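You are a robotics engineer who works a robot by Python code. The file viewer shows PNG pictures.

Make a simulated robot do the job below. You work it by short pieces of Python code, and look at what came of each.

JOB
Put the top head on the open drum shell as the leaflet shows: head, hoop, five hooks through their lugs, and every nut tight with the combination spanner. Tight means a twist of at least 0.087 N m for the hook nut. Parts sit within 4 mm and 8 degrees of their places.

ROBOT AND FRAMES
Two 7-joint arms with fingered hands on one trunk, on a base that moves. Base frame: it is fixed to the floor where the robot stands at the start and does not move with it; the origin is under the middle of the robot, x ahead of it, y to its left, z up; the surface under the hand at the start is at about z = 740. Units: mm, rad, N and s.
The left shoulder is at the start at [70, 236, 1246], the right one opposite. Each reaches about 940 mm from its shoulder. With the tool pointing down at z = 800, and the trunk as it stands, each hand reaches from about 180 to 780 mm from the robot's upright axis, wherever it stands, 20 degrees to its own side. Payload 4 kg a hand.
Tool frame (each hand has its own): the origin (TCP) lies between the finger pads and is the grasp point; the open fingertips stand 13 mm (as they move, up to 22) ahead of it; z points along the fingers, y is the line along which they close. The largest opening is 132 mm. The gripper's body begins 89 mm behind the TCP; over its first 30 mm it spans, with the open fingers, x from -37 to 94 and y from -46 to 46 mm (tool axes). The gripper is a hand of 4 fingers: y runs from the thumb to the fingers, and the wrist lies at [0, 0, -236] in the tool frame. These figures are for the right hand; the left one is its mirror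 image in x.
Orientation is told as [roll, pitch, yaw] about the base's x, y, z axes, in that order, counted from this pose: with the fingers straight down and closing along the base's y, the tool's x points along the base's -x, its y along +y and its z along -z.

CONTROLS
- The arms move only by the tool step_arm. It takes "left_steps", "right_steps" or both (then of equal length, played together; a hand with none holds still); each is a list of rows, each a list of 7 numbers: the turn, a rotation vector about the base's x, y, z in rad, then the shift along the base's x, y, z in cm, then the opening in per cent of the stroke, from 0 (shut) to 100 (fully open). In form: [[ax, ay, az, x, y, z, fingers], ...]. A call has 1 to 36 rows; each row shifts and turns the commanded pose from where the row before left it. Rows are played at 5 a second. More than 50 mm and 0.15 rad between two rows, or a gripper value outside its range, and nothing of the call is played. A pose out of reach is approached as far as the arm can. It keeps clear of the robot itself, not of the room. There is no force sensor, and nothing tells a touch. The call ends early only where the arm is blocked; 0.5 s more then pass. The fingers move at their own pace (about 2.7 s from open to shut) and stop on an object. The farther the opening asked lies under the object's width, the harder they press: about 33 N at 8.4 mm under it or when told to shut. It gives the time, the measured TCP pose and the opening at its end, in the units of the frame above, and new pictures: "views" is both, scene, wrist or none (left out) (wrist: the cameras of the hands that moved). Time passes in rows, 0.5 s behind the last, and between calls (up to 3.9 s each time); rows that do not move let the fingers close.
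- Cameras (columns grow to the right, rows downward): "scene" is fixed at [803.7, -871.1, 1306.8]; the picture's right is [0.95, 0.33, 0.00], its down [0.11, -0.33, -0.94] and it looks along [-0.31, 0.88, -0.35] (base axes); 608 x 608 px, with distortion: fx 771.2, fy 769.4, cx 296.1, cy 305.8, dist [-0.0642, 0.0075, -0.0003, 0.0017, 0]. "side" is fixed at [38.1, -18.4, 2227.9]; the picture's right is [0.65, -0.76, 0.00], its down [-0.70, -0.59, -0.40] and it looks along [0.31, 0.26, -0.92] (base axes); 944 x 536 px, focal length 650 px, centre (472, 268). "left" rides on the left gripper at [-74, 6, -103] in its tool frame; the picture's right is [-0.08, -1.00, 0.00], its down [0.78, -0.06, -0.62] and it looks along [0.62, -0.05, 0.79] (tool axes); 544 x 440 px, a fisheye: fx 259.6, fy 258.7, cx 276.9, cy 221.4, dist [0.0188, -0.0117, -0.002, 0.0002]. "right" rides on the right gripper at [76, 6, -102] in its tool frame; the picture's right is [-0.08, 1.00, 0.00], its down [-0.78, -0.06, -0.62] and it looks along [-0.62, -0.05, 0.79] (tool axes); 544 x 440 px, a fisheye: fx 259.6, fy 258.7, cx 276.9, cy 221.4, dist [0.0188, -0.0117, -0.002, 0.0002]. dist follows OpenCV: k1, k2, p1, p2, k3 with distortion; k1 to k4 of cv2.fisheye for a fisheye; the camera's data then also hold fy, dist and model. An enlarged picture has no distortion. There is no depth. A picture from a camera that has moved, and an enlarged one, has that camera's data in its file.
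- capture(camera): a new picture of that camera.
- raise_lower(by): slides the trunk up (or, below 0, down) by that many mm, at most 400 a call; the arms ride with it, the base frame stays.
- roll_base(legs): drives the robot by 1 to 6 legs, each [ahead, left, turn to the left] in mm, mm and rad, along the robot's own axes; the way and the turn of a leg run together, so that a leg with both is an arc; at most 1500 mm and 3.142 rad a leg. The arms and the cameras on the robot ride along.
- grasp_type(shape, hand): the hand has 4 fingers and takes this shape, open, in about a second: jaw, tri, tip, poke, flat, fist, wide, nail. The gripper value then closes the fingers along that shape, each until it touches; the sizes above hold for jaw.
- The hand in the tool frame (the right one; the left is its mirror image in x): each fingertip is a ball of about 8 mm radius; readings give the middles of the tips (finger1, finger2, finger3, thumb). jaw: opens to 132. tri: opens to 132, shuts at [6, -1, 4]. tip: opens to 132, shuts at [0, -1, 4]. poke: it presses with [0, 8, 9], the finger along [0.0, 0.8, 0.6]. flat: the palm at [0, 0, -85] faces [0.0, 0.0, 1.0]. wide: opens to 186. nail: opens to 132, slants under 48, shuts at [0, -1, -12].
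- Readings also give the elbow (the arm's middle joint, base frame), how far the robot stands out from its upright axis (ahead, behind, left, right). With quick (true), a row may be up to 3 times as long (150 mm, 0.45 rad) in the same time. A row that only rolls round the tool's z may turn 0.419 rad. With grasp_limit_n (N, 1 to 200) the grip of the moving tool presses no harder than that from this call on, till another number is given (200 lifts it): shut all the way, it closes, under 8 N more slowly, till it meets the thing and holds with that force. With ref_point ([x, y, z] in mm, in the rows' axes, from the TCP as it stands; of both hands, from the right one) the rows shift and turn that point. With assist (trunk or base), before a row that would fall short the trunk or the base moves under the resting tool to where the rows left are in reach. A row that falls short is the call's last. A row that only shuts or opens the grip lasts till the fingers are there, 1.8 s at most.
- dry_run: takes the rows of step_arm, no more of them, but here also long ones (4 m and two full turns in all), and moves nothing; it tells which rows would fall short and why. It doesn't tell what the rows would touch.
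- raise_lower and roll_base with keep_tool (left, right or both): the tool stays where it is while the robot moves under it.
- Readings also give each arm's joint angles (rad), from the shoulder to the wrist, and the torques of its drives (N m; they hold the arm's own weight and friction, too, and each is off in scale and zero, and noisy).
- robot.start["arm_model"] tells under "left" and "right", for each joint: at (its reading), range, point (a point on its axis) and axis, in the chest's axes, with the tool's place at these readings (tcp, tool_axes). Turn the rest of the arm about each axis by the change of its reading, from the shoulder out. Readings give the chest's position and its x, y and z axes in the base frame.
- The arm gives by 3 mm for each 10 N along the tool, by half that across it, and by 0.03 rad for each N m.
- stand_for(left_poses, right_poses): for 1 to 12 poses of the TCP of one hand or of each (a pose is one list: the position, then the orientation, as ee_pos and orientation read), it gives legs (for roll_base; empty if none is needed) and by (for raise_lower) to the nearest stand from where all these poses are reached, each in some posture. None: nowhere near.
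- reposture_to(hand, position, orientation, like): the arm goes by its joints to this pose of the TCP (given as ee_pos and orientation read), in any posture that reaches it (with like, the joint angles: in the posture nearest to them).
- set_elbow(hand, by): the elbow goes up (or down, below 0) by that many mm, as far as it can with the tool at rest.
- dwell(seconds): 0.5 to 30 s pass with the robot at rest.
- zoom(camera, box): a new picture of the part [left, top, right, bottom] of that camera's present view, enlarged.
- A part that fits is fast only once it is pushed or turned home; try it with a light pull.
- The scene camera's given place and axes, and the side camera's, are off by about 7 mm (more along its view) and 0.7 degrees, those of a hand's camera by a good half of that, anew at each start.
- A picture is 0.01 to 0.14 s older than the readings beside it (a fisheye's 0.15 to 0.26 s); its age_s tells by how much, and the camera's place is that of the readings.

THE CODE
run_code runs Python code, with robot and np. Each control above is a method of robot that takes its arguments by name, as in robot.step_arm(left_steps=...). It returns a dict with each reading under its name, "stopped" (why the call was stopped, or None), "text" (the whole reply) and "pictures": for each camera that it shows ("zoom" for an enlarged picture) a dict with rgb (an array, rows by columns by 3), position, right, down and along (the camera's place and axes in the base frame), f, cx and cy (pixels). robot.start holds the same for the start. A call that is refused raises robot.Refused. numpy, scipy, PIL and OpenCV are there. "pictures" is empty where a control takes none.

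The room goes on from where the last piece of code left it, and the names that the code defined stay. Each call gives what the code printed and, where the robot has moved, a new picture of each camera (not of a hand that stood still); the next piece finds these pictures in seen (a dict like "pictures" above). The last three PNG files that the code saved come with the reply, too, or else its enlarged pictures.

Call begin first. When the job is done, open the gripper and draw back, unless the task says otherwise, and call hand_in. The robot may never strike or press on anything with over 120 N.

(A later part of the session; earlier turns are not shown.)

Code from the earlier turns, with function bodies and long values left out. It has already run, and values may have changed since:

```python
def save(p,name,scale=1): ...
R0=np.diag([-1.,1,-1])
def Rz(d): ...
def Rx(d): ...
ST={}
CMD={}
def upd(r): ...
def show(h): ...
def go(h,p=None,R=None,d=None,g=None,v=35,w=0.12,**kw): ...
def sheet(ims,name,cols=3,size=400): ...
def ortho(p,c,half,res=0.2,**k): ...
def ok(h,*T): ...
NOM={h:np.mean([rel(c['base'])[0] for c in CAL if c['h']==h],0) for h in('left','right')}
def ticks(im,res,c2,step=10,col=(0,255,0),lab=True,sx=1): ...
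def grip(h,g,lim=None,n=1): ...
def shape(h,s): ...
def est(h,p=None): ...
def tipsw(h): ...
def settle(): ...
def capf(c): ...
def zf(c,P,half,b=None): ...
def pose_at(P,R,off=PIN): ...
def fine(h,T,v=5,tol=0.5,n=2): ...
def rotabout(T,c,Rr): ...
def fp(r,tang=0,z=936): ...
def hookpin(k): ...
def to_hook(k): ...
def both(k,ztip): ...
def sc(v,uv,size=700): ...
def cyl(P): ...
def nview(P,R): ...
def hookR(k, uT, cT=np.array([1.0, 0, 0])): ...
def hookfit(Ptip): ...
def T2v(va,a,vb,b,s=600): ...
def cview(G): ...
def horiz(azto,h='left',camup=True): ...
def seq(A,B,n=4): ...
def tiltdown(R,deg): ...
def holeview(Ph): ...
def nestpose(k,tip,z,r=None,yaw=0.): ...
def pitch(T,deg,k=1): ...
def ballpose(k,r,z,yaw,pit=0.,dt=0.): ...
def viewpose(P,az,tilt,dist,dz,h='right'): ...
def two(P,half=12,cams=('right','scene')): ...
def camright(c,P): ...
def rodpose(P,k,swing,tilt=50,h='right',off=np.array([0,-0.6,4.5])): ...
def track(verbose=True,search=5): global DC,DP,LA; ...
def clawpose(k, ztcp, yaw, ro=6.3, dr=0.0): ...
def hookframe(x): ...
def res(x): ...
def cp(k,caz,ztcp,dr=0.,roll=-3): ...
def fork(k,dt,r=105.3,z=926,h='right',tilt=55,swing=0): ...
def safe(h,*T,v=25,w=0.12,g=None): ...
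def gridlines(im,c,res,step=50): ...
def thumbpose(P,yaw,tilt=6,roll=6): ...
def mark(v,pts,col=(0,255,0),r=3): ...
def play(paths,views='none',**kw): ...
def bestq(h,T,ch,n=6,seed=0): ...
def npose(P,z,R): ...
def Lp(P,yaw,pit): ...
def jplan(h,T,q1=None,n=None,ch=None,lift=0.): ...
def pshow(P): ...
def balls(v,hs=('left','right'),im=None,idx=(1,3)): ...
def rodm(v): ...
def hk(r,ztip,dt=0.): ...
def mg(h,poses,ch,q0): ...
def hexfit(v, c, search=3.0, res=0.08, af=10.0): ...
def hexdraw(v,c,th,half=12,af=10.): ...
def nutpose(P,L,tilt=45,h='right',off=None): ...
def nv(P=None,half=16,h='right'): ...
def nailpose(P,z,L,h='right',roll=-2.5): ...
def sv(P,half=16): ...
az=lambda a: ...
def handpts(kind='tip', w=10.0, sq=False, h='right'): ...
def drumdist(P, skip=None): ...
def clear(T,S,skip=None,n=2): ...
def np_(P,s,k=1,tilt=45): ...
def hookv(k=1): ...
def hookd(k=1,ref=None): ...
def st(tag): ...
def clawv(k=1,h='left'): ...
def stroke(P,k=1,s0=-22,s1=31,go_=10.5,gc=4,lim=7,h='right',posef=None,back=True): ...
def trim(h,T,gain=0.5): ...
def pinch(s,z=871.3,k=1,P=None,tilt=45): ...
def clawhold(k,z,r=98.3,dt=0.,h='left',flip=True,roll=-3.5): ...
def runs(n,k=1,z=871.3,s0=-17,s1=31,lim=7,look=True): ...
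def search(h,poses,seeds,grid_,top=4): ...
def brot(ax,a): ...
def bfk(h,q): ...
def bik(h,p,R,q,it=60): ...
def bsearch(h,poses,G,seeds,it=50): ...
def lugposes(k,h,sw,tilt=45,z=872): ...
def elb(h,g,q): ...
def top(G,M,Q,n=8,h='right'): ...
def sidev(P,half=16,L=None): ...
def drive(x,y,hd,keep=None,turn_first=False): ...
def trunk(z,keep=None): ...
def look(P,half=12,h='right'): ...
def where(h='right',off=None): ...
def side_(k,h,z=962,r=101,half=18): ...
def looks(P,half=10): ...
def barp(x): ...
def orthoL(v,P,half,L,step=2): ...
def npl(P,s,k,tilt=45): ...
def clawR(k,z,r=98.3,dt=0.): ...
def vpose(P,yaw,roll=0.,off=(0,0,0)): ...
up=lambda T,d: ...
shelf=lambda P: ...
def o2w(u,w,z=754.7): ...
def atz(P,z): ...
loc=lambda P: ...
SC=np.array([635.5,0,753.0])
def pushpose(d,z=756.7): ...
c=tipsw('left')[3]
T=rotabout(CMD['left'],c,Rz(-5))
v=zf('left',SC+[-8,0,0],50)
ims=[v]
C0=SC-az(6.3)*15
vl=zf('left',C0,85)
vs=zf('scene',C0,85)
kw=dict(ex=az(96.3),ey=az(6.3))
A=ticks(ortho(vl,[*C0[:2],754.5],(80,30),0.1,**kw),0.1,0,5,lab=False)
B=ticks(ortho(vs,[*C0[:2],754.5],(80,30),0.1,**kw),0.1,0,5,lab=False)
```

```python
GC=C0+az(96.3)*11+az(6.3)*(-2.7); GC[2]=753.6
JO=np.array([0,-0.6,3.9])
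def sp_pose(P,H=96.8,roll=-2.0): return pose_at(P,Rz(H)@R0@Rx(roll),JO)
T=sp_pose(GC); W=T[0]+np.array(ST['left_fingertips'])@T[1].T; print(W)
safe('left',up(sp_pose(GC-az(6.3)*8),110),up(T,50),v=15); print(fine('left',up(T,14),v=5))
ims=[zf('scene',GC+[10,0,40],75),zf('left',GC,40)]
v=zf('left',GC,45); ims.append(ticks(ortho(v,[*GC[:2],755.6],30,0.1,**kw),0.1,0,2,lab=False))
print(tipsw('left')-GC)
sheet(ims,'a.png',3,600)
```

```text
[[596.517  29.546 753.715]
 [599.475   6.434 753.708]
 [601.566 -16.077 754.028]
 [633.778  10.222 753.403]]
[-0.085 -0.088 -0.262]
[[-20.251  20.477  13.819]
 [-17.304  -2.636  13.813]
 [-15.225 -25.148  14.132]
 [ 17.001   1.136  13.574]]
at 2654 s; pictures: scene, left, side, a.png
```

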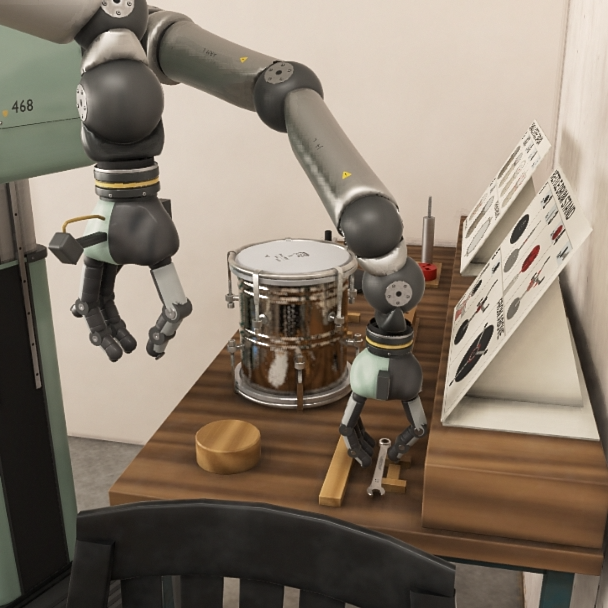

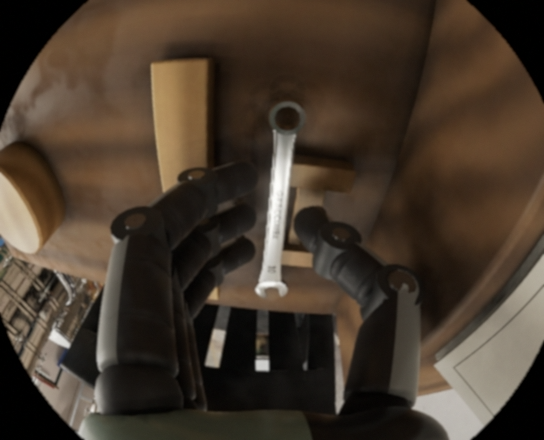

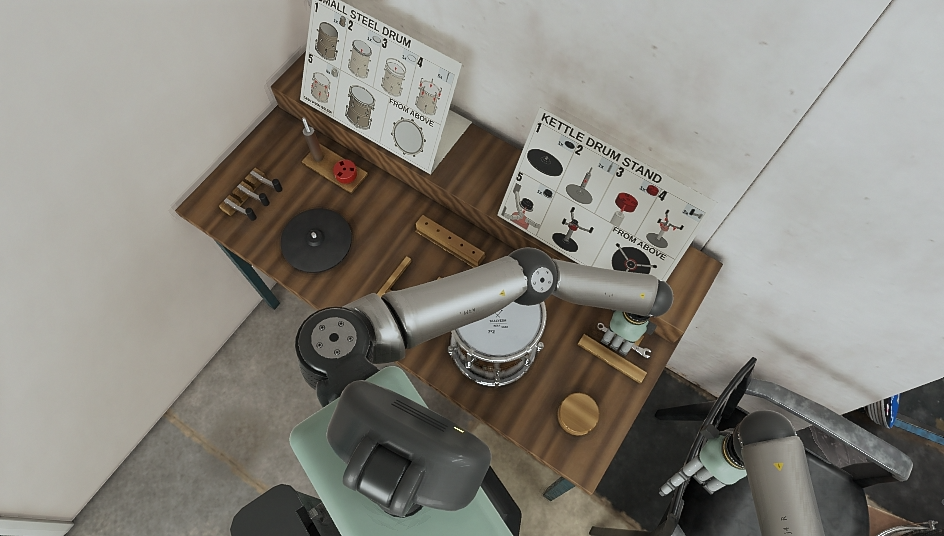

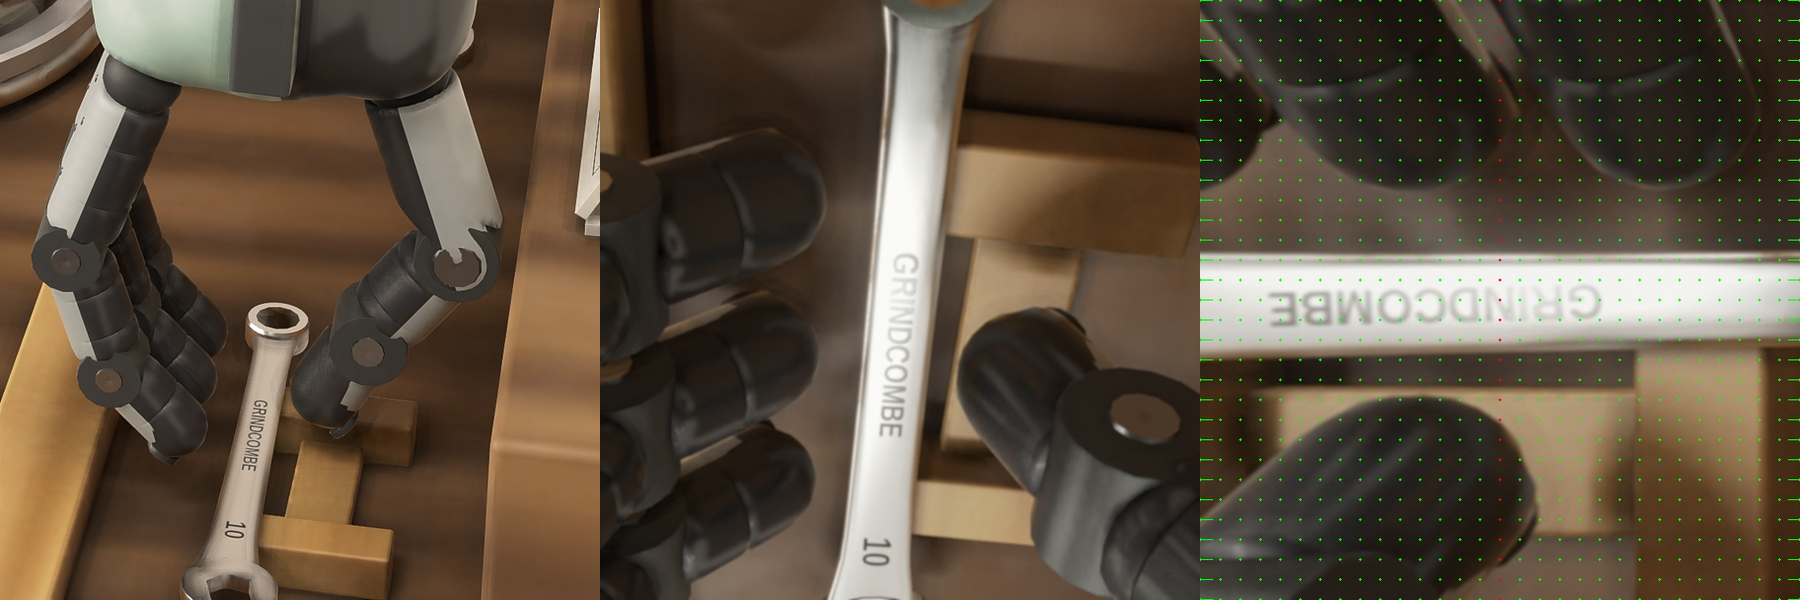

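```python
GC=GC-az(96.3)*0.5+az(6.3)*0.3
T=sp_pose(GC); go('left',*up(T,4),v=3); print(fine('left',up(T,0.3),v=1.5))
print(tipsw('left')-GC)
ims=[zf('scene',GC+[0,0,5],35),zf('left',GC,40)]
grip('left',0,6,3); settle(); print(ST['left_grip_width'],ST['left_fingertips']); print(tipsw('left')-GC)
ims+=[zf('scene',GC+[0,0,5],35),zf('left',GC,40)]
sheet(ims,'a.png',2,600)
```

```text
[1.02  0.047 2.284]
[[-19.139  20.63    2.734]
 [-16.216  -2.487   2.727]
 [-14.158 -25.001   3.049]
 [ 18.207   2.17    2.942]]
8.6 [[-22.6, 11.1, 4.8], [-1.2, 10.7, 5.5], [23.5, 10.9, 5.2], [0.6, -13.9, 3.3]]
[[ -9.983  21.684   1.409]
 [ -7.041   0.484   0.719]
 [ -4.268 -24.061   1.049]
 [ 17.652   1.654   2.182]]
at 2661 s; pictures: scene, left, side, a.png
```

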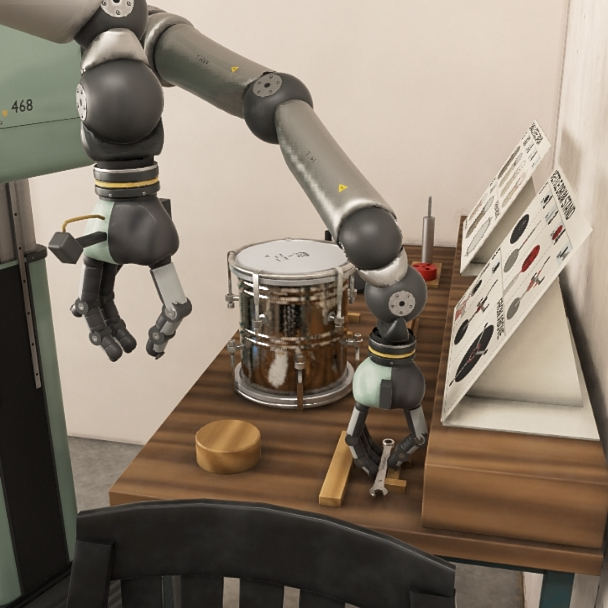

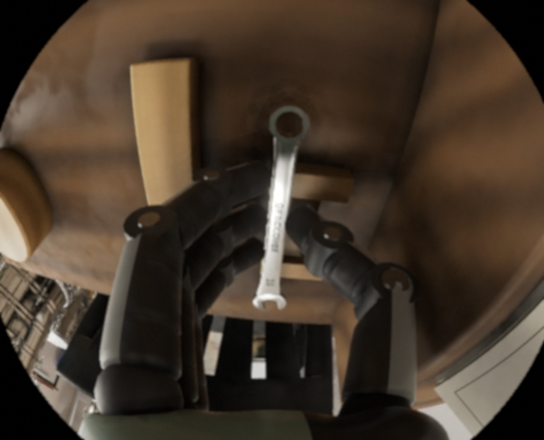

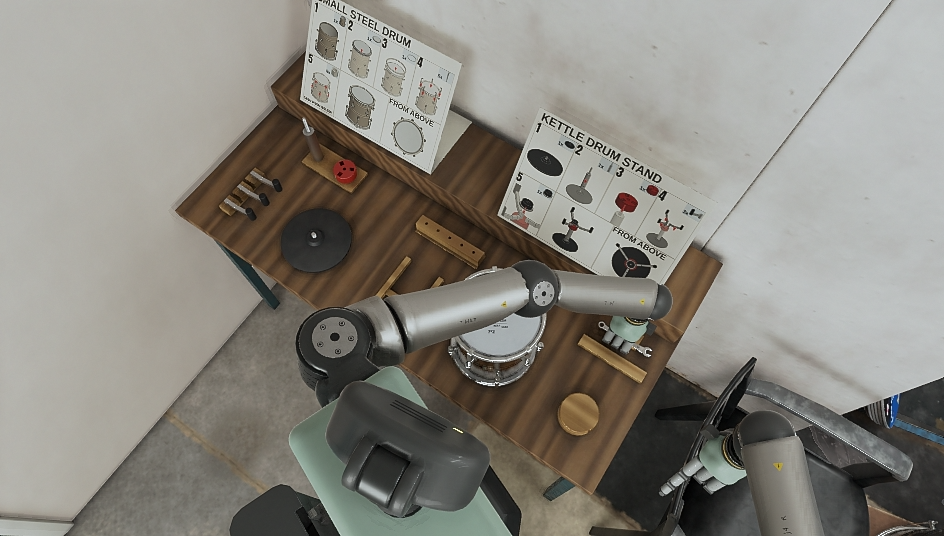

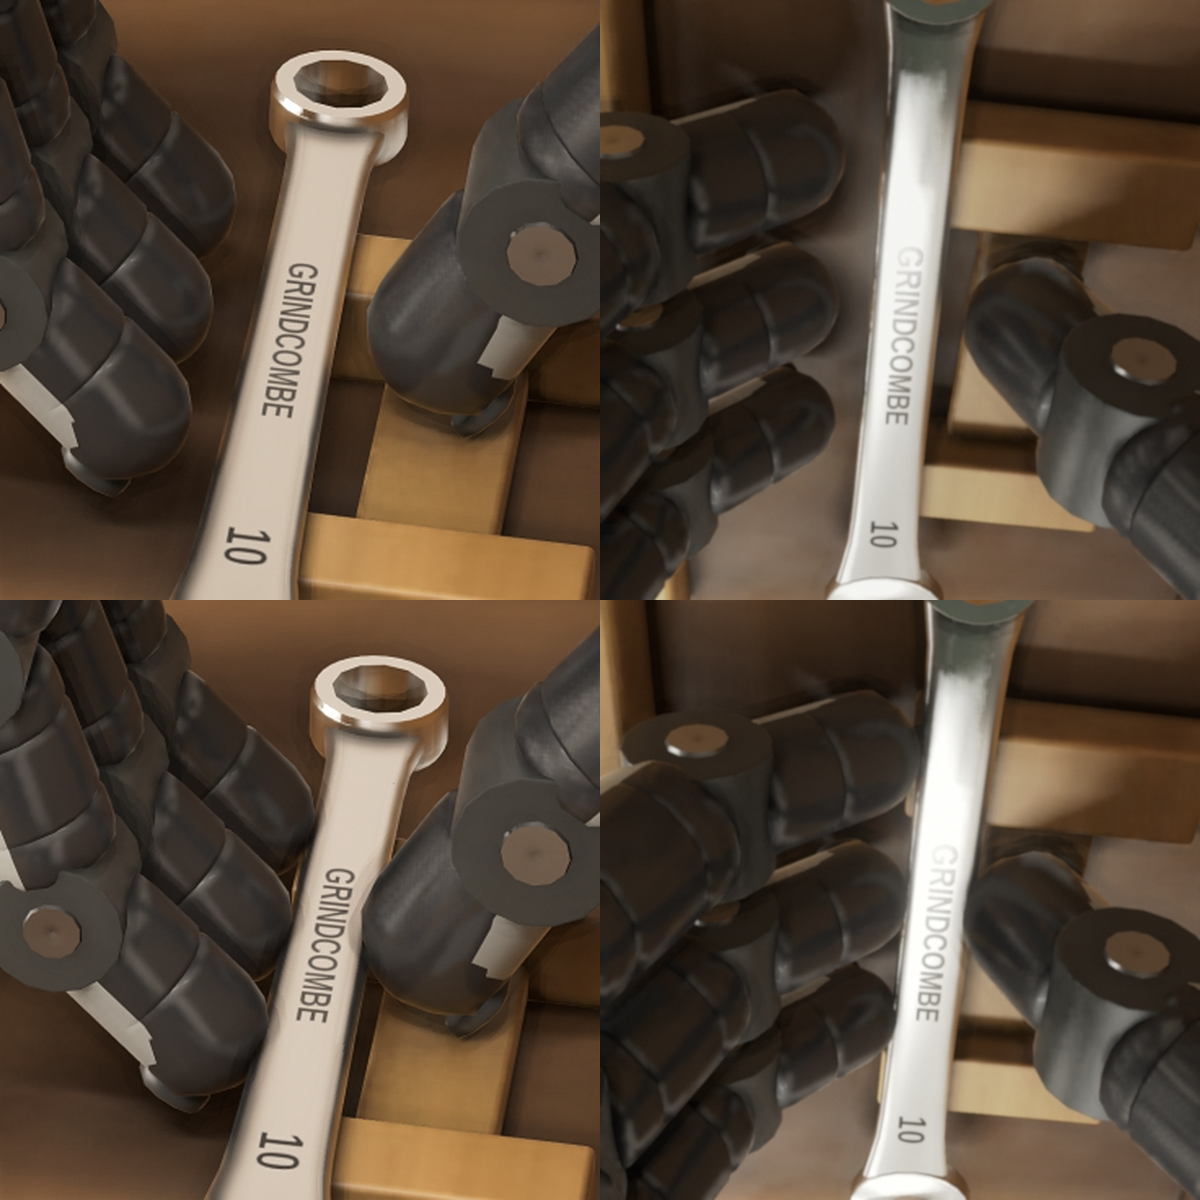

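```python
show('left')
t,R=est('left'); print(CMD['left'][0]-t)
T=(t+np.array([0,0,0.5]),CMD['left'][1]); go('left',*T,v=1.5)
grip('left',0,9,2)
go('left',d=[0,0,4],v=1.5); go('left',d=[-4,0,8],v=3); settle(); show('left'); print(ST['left_fingertips'])
t,R=est('left')
ims=[zf('scene',t+[0,0,-4],80),zf('left',t+[0,0,-4],60),zf('scene',t+[0,0,-4],25)]
sheet(ims,'a.png',3,600)
```

```text
left pos [621.    8.4 760. ] ori [ 1.719  0.057 96.887] w 8.6 err [ 4.407 -0.072  2.181] [-0.023 -0.286  0.087] q [ 1.367 -0.11  -2.292  0.565 -0.981  0.464 -0.3  ]
[-4.345 -0.655 -1.678]
left pos [616.9   8.9 768.2] ori [ 2.349  0.057 96.658] w 8.9 err [-0.037 -0.227 -3.796] [-0.098  0.34  -0.142] q [ 1.395 -0.077 -2.257  0.635 -1.     0.438 -0.297]
[[-22.8, 11.6, 4.9], [0.1, 11.1, 5.3], [23.5, 10.9, 5.2], [0.7, -12.7, 3.2]]
at 2665 s; pictures: scene, left, side, a.png
```

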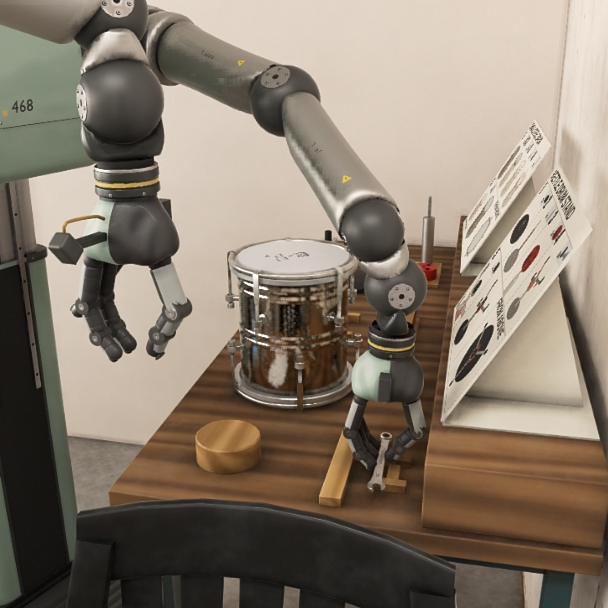

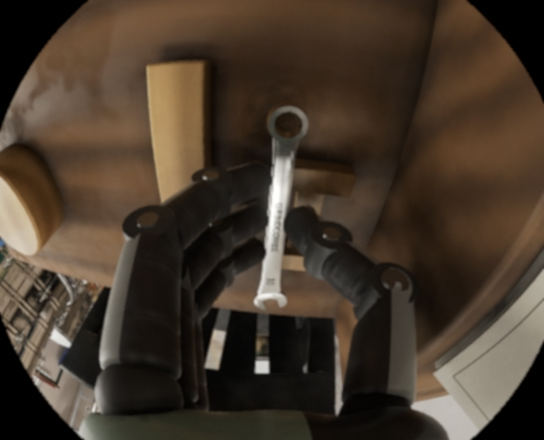

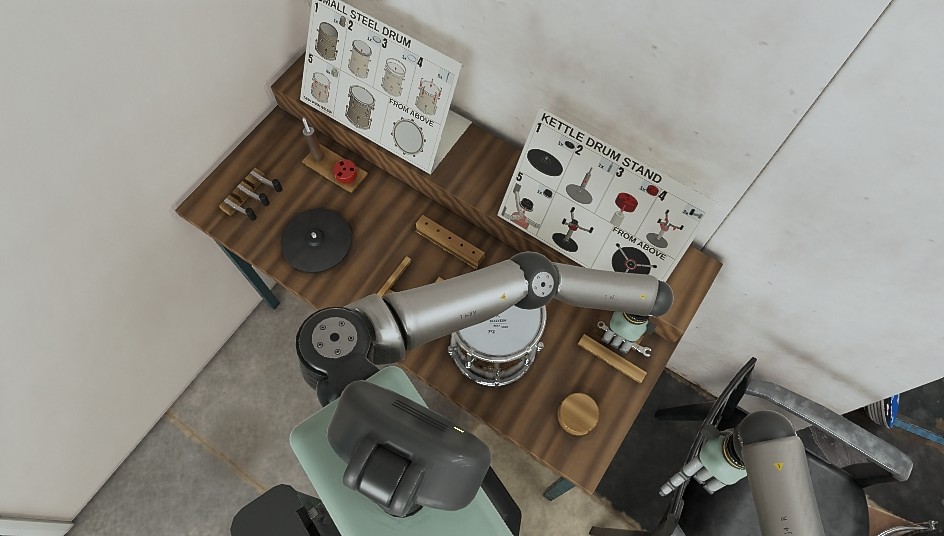

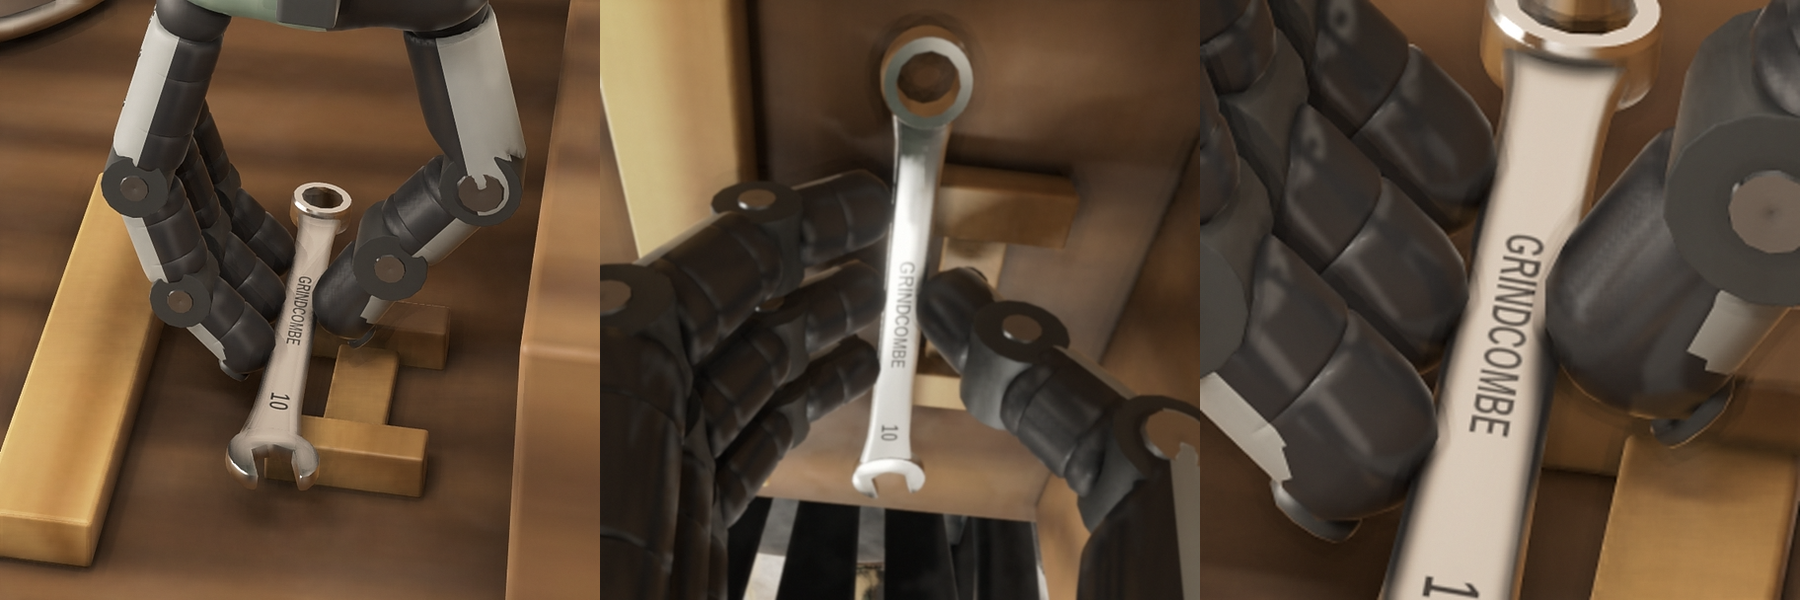

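```python
def tpic(h,c,half):
    # zoomed hand picture expressed in the tool frame
    settle(); p=capf(h); t,R=est(h); v=zf(h,t+R@np.array(c,float),half,p)
    return v,t,R
print(NOM)
t,R=est('left'); a=zf('left',t+R@np.array([70,0,4.]),22); b=zf('left',t+R@np.array([-48,0,4.]),15)
upd(robot.dwell(seconds=15))
t,R=est('left'); c=zf('left',t+R@np.array([70,0,4.]),22); d=zf('left',t+R@np.array([-48,0,4.]),15)
sheet([a,b,c,d],'a.png',2,500); print(ST['left_grip_width'],ST['left_fingertips'])
```

```text
{'left': array([ -74.253,    5.363, -102.867]), 'right': array([  75.047,    6.089, -102.214])}
0.0 [[-23.0, 0.5, 2.8], [0.6, 7.3, 6.9], [23.3, 0.4, 2.8], [0.1, -6.3, 1.9]]
at 2680 s; pictures: scene, left, side, a.png
```

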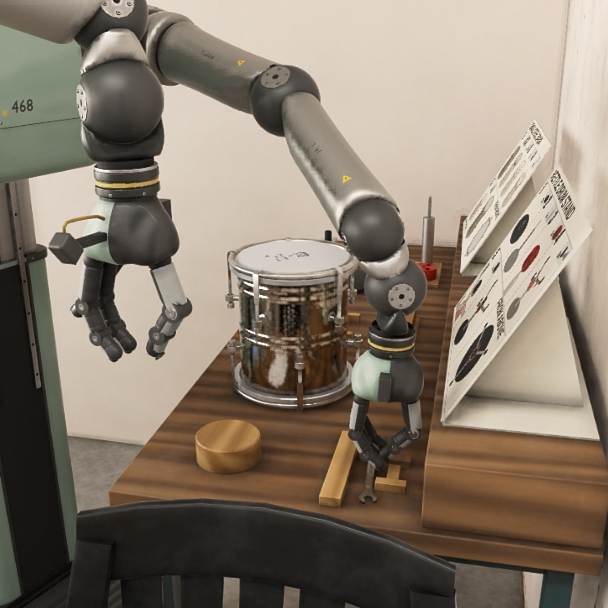

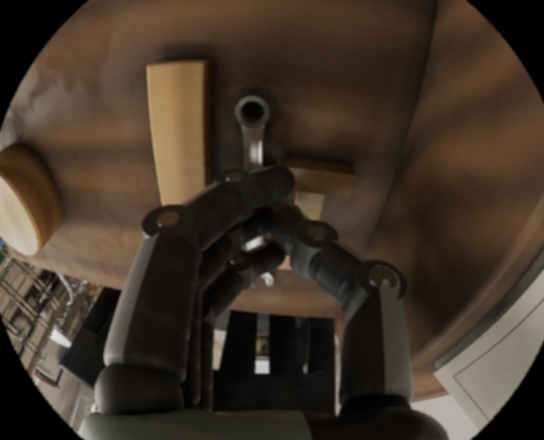

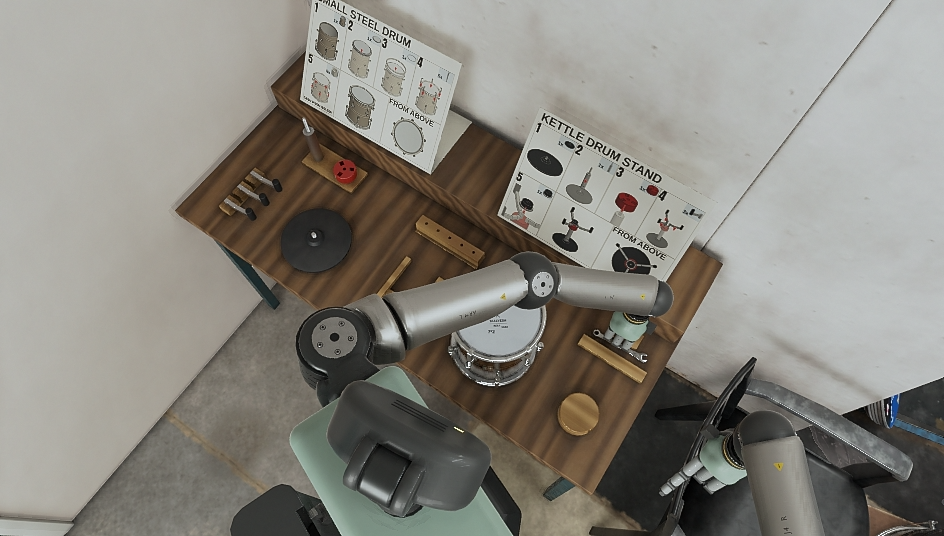

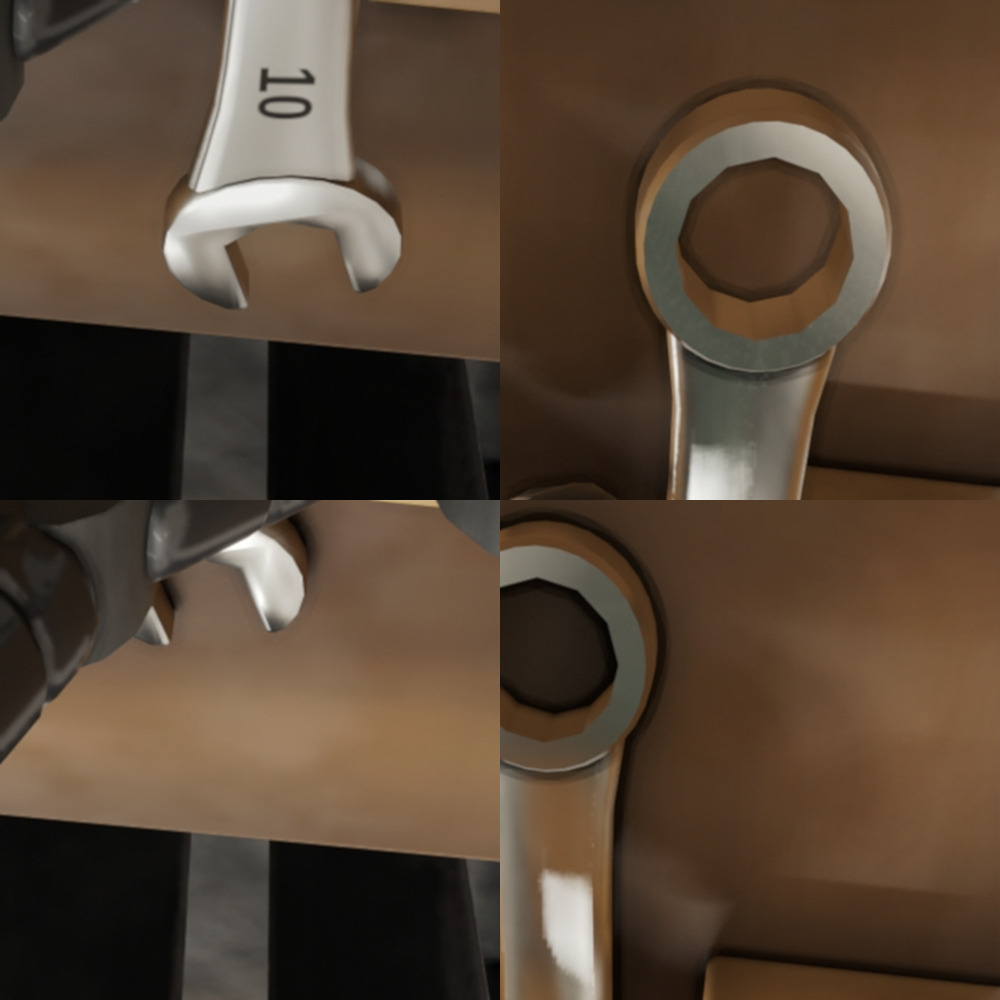

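```python
go('left',d=[-6,0,30],v=8); grip('left',30,10,1)
safe('left',(np.array([585.,-5,880]),Rz(96.3)@R0),v=25)
C1=np.array([598.,0,743.])
vl=zf('left',C1,100); vs=zf('scene',C1,100)
A=ticks(ortho(vl,[*C1[:2],744.5],(95,50),0.125,**kw),0.125,0,5,lab=False); B=ticks(ortho(vs,[*C1[:2],744.5],(95,50),0.125,**kw),0.125,0,5,lab=False)
save(np.vstack([A,B]),'a.png')
```

```text
at 2685 s; pictures: scene, left, side, a.png
```

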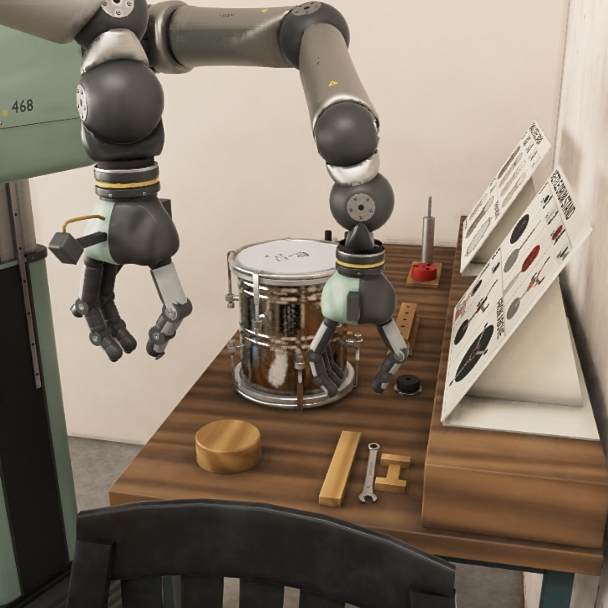

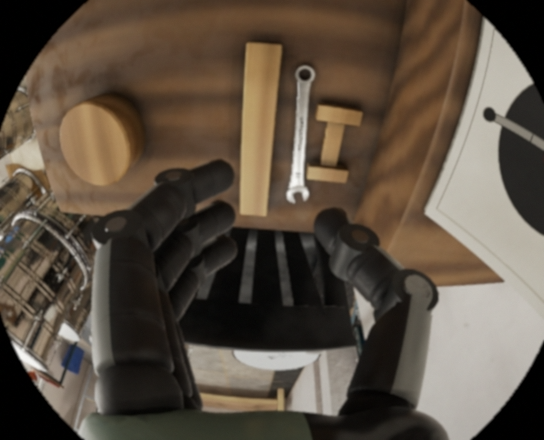

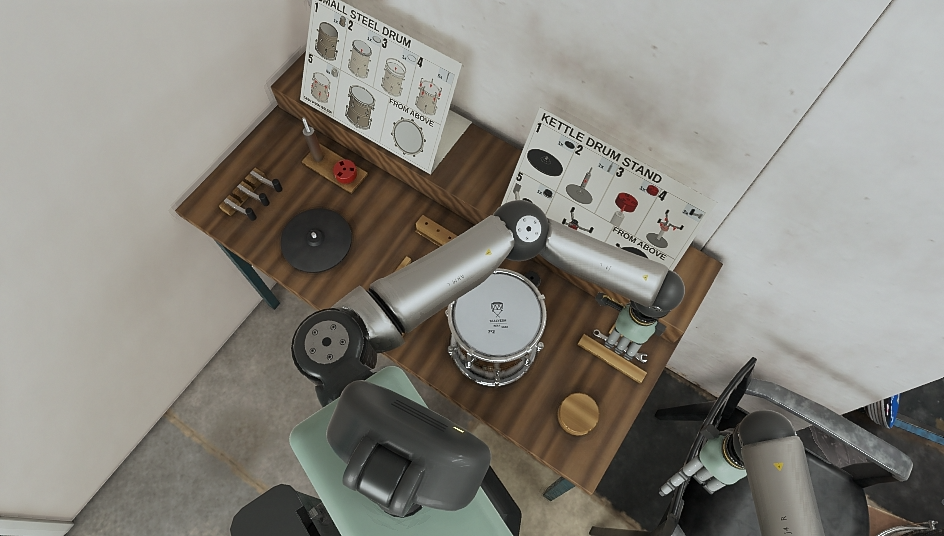

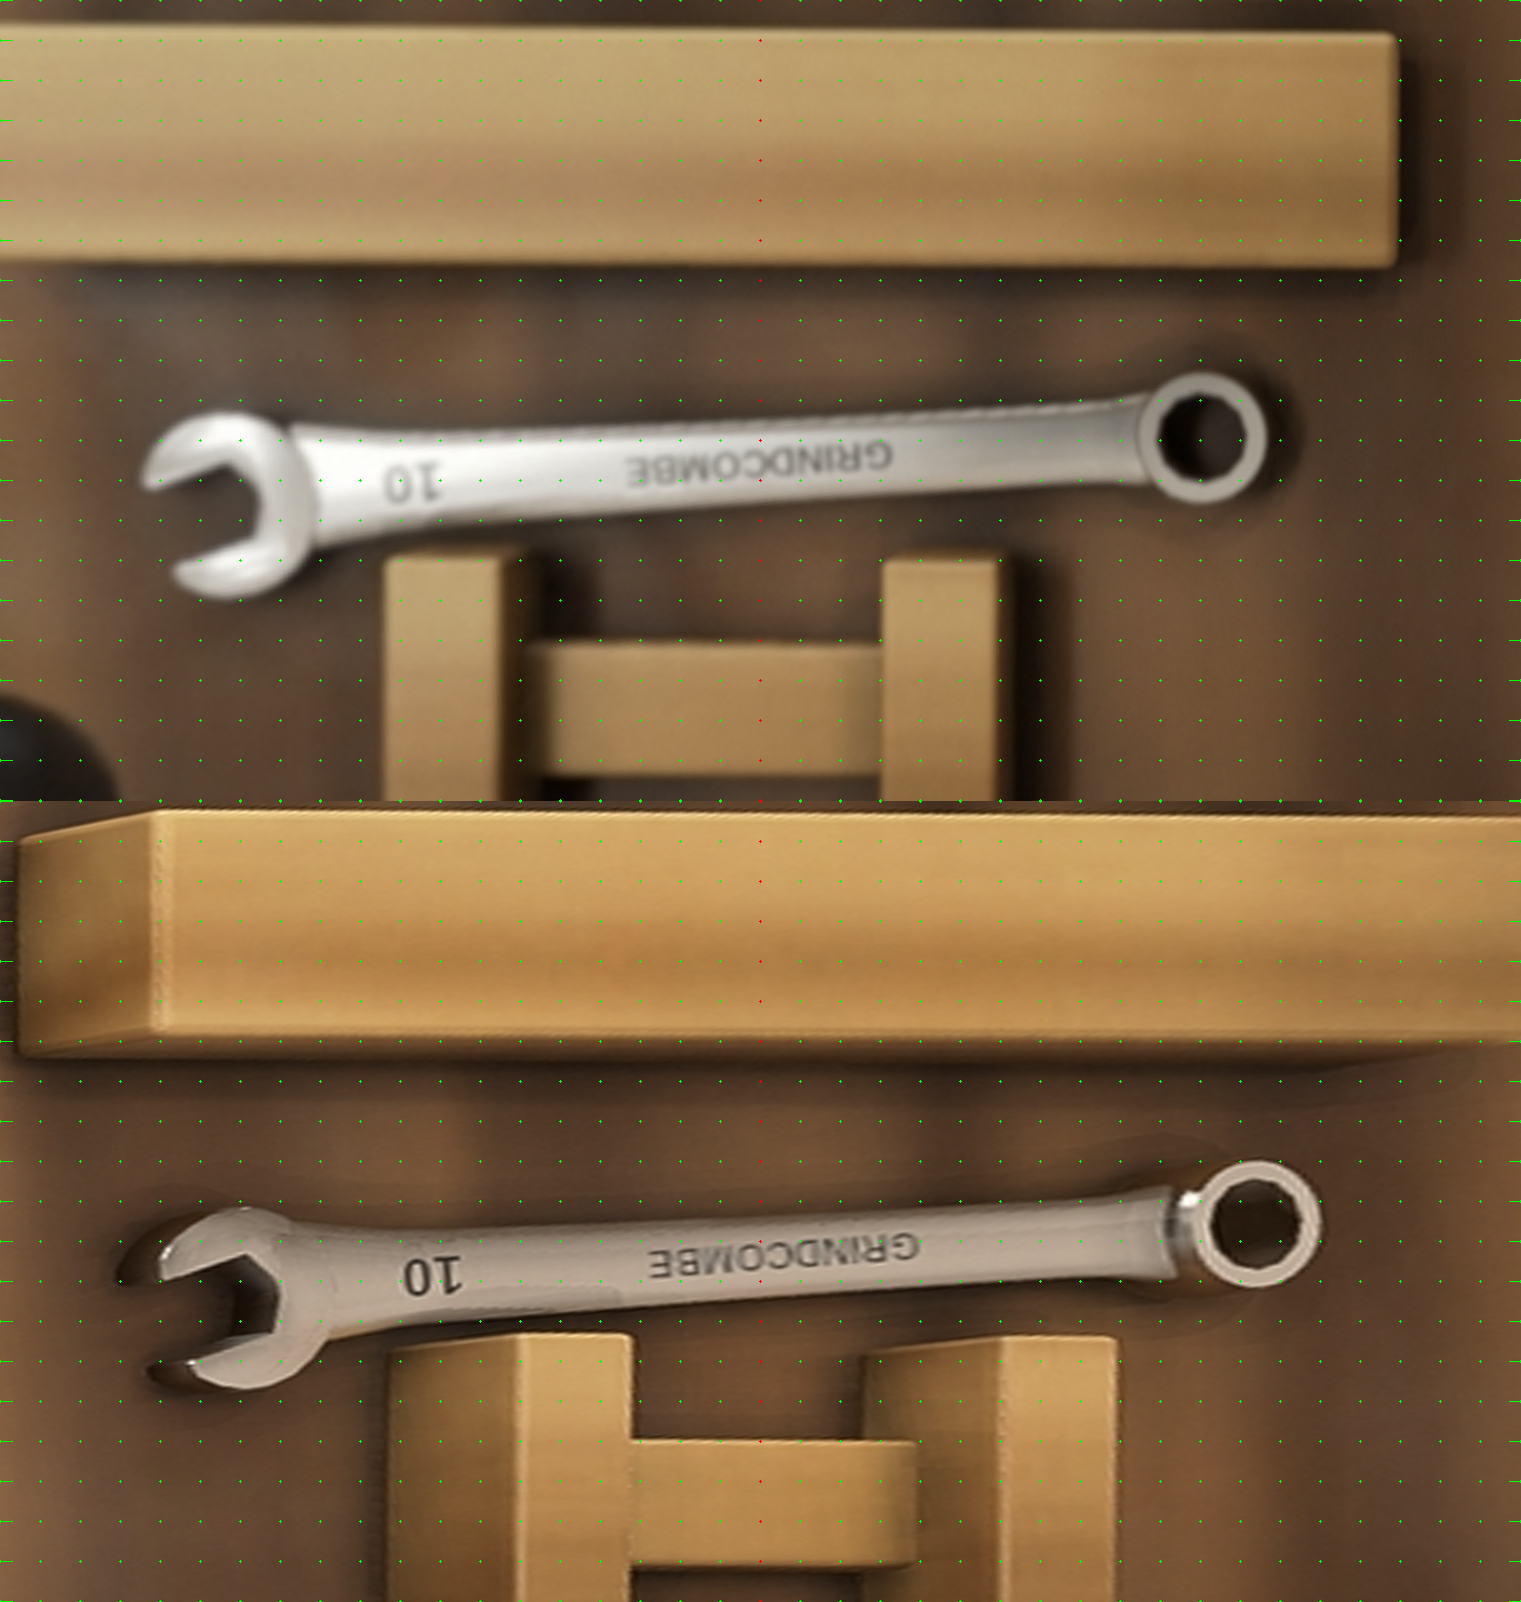

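```python
go('left',p=[570,-5,880],v=20)
shape('left','nail'); ims=[]
for g in (24,16,8,3):
    grip('left',g,10,2); settle(); t,R=est('left'); print(g,ST['left_grip_width'],ST['left_fingertips'])
    v=zf('scene',t,45); ims.append(ticks(ortho(v,t,40,0.1,ex=-R[:,1],ey=R[:,2]),0.1,0,4,lab=False))
sheet(ims,'a.png',2,700)
```

```text
24 32.6 [[-23.8, 103.0, -12.7], [-0.6, 23.9, -10.4], [23.3, 102.3, -12.3], [0.3, -25.5, -11.9]]
16 21.3 [[-22.6, 99.5, -10.2], [-0.1, 18.6, -10.6], [23.3, 102.3, -12.3], [-0.3, -20.9, -13.0]]
8 10.4 [[-22.5, 98.5, -8.0], [-0.1, 13.0, -11.3], [23.2, 99.8, -9.5], [0.2, -15.1, -12.5]]
3 4.4 [[-22.8, 101.8, -11.9], [-0.3, 10.0, -10.8], [23.7, 103.2, -12.7], [-0.2, -11.7, -11.9]]
at 2696 s; pictures: scene, left, side, a.png
```

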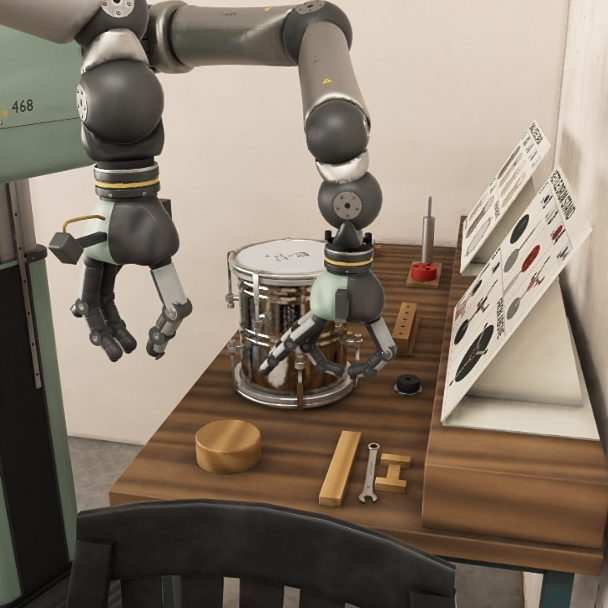

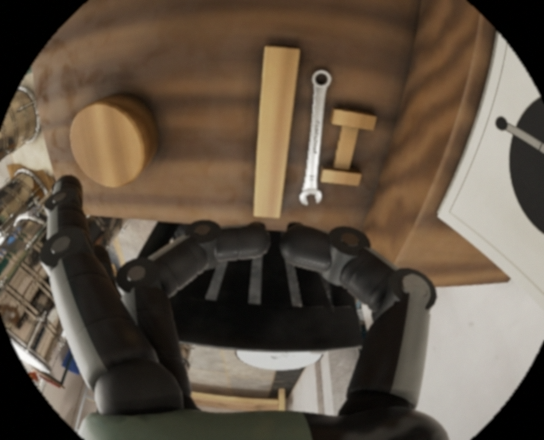

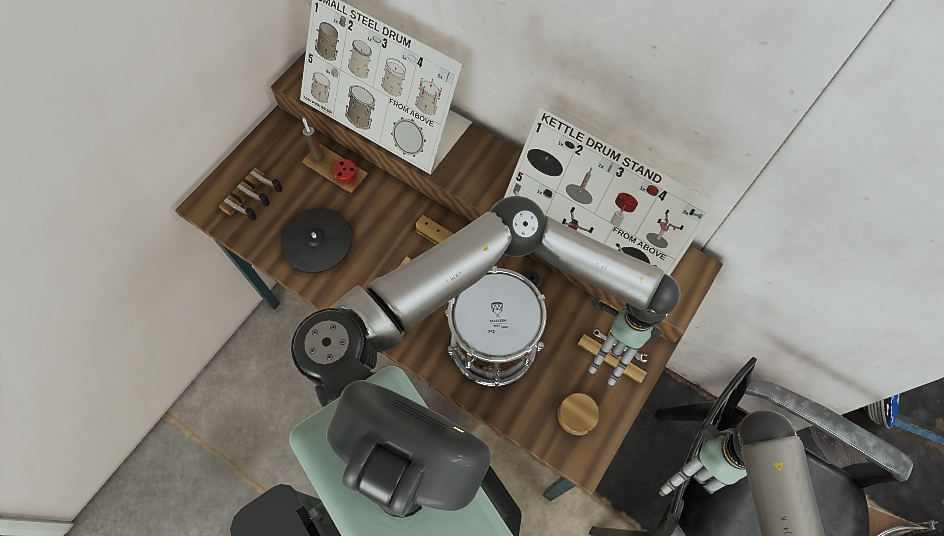

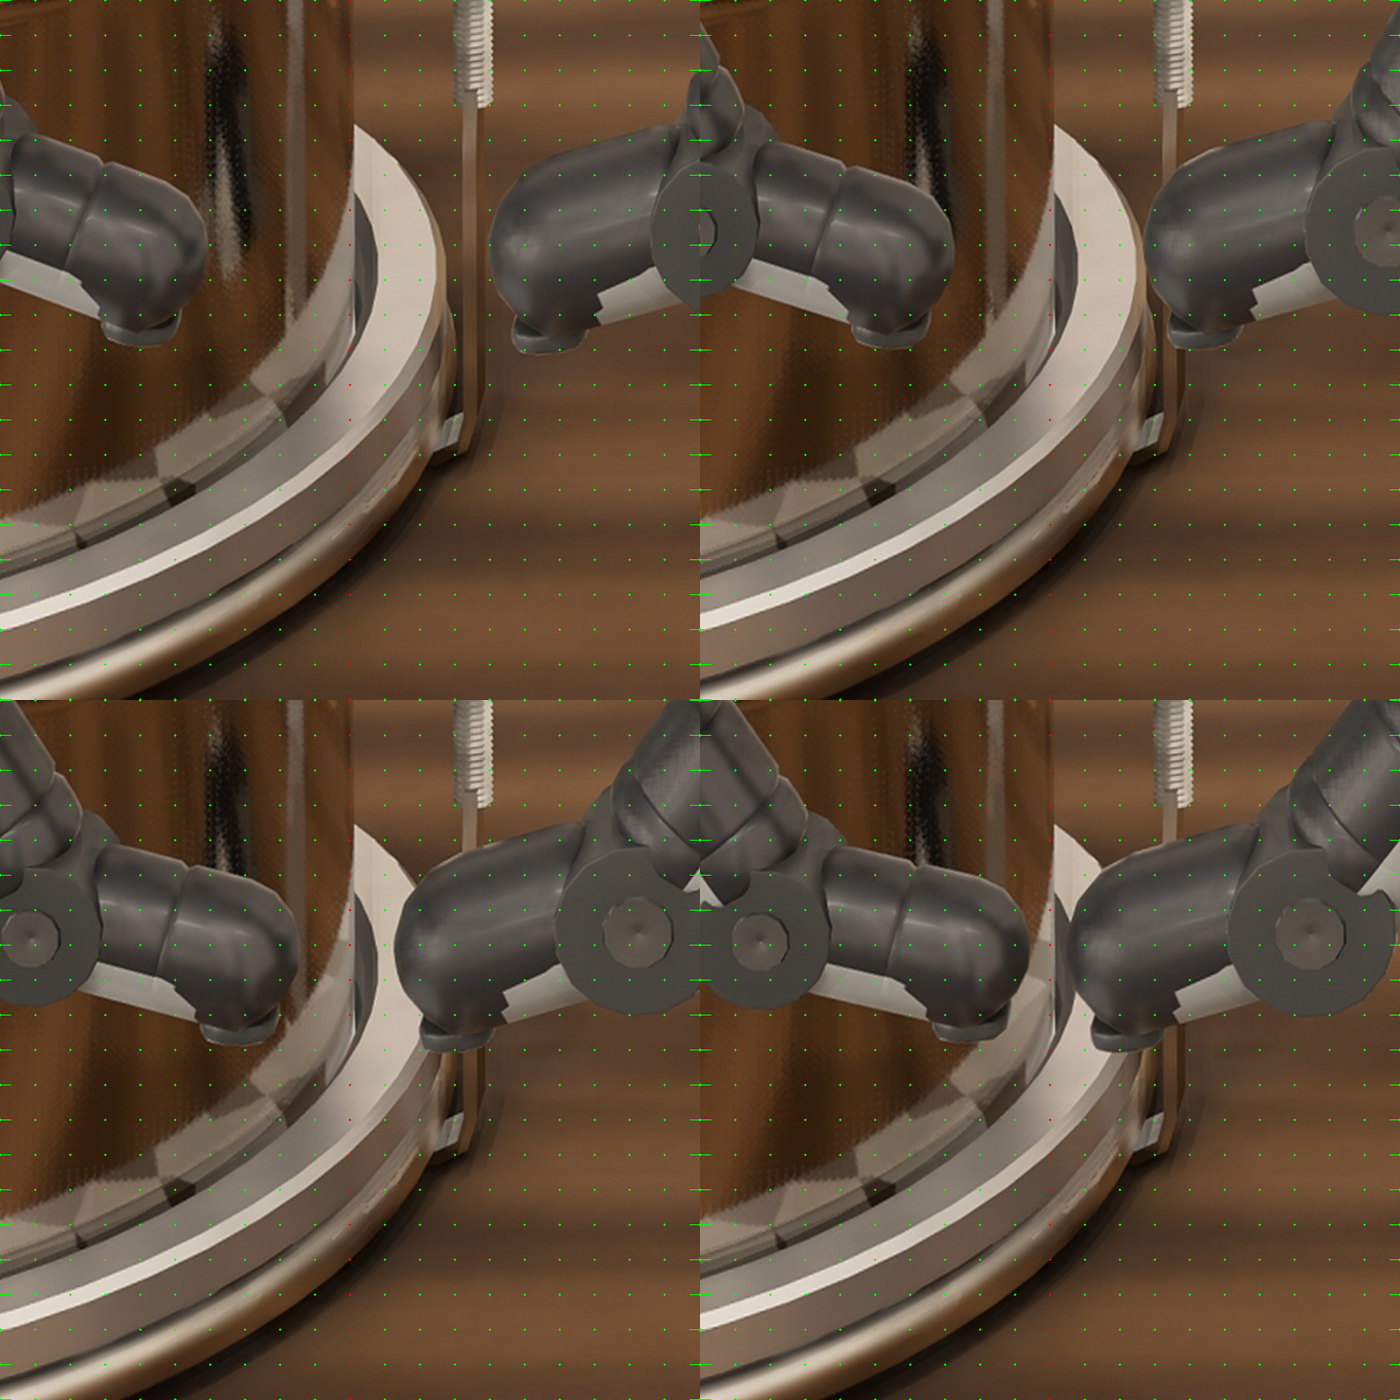

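```python
shape('left','tip'); grip('left',10,10,2); settle(); tp=np.array(ST['left_fingertips']); print(tp)
trunk(1240,keep='left')
RC=np.array([596.2,55.4,747.8]); FN=np.array([0,tp[1][1]-1.15,5.2+10.5])
def dragpose(P,L): return pose_at(P,Rz(L)@R0,FN)
E=RC+az(96.3)*97+az(6.3)*-1
T0=dragpose(RC,186.3); T1=dragpose(E,205)
print(ok('left',up(T0,100),up(T0,10),T0,T1,up(T1,100)))
safe('left',up(T0,100),up(T0,30),v=25); print(fine('left',up(T0,6),v=5)); show('left')
print(where('left',FN))
sheet([zf('left',RC,25),zf('scene',RC+[0,0,10],40),zf('side',RC,40)],'a.png',3,600)
```

```text
[[-22.9 101.9 -10.7]
 [ -0.5  15.1   4.7]
 [ 22.6  98.   -9.6]
 [ -0.4 -16.8   4. ]]
trunk None [-13.9, 106.2, 1240.9]
True
[-0.65   0.735 -0.959]
left pos [593.9  69.5 768.3] ori [   0.       0.115 -173.778] w 13.4 err [-0.769  0.234 -1.2  ] [ 0.012 -0.114 -0.078] q [ 1.508  0.278 -1.998  1.201 -1.129  0.094  1.333]
[595.562  56.136 752.841]
at 2711 s; pictures: scene, right, left, side, a.png
```

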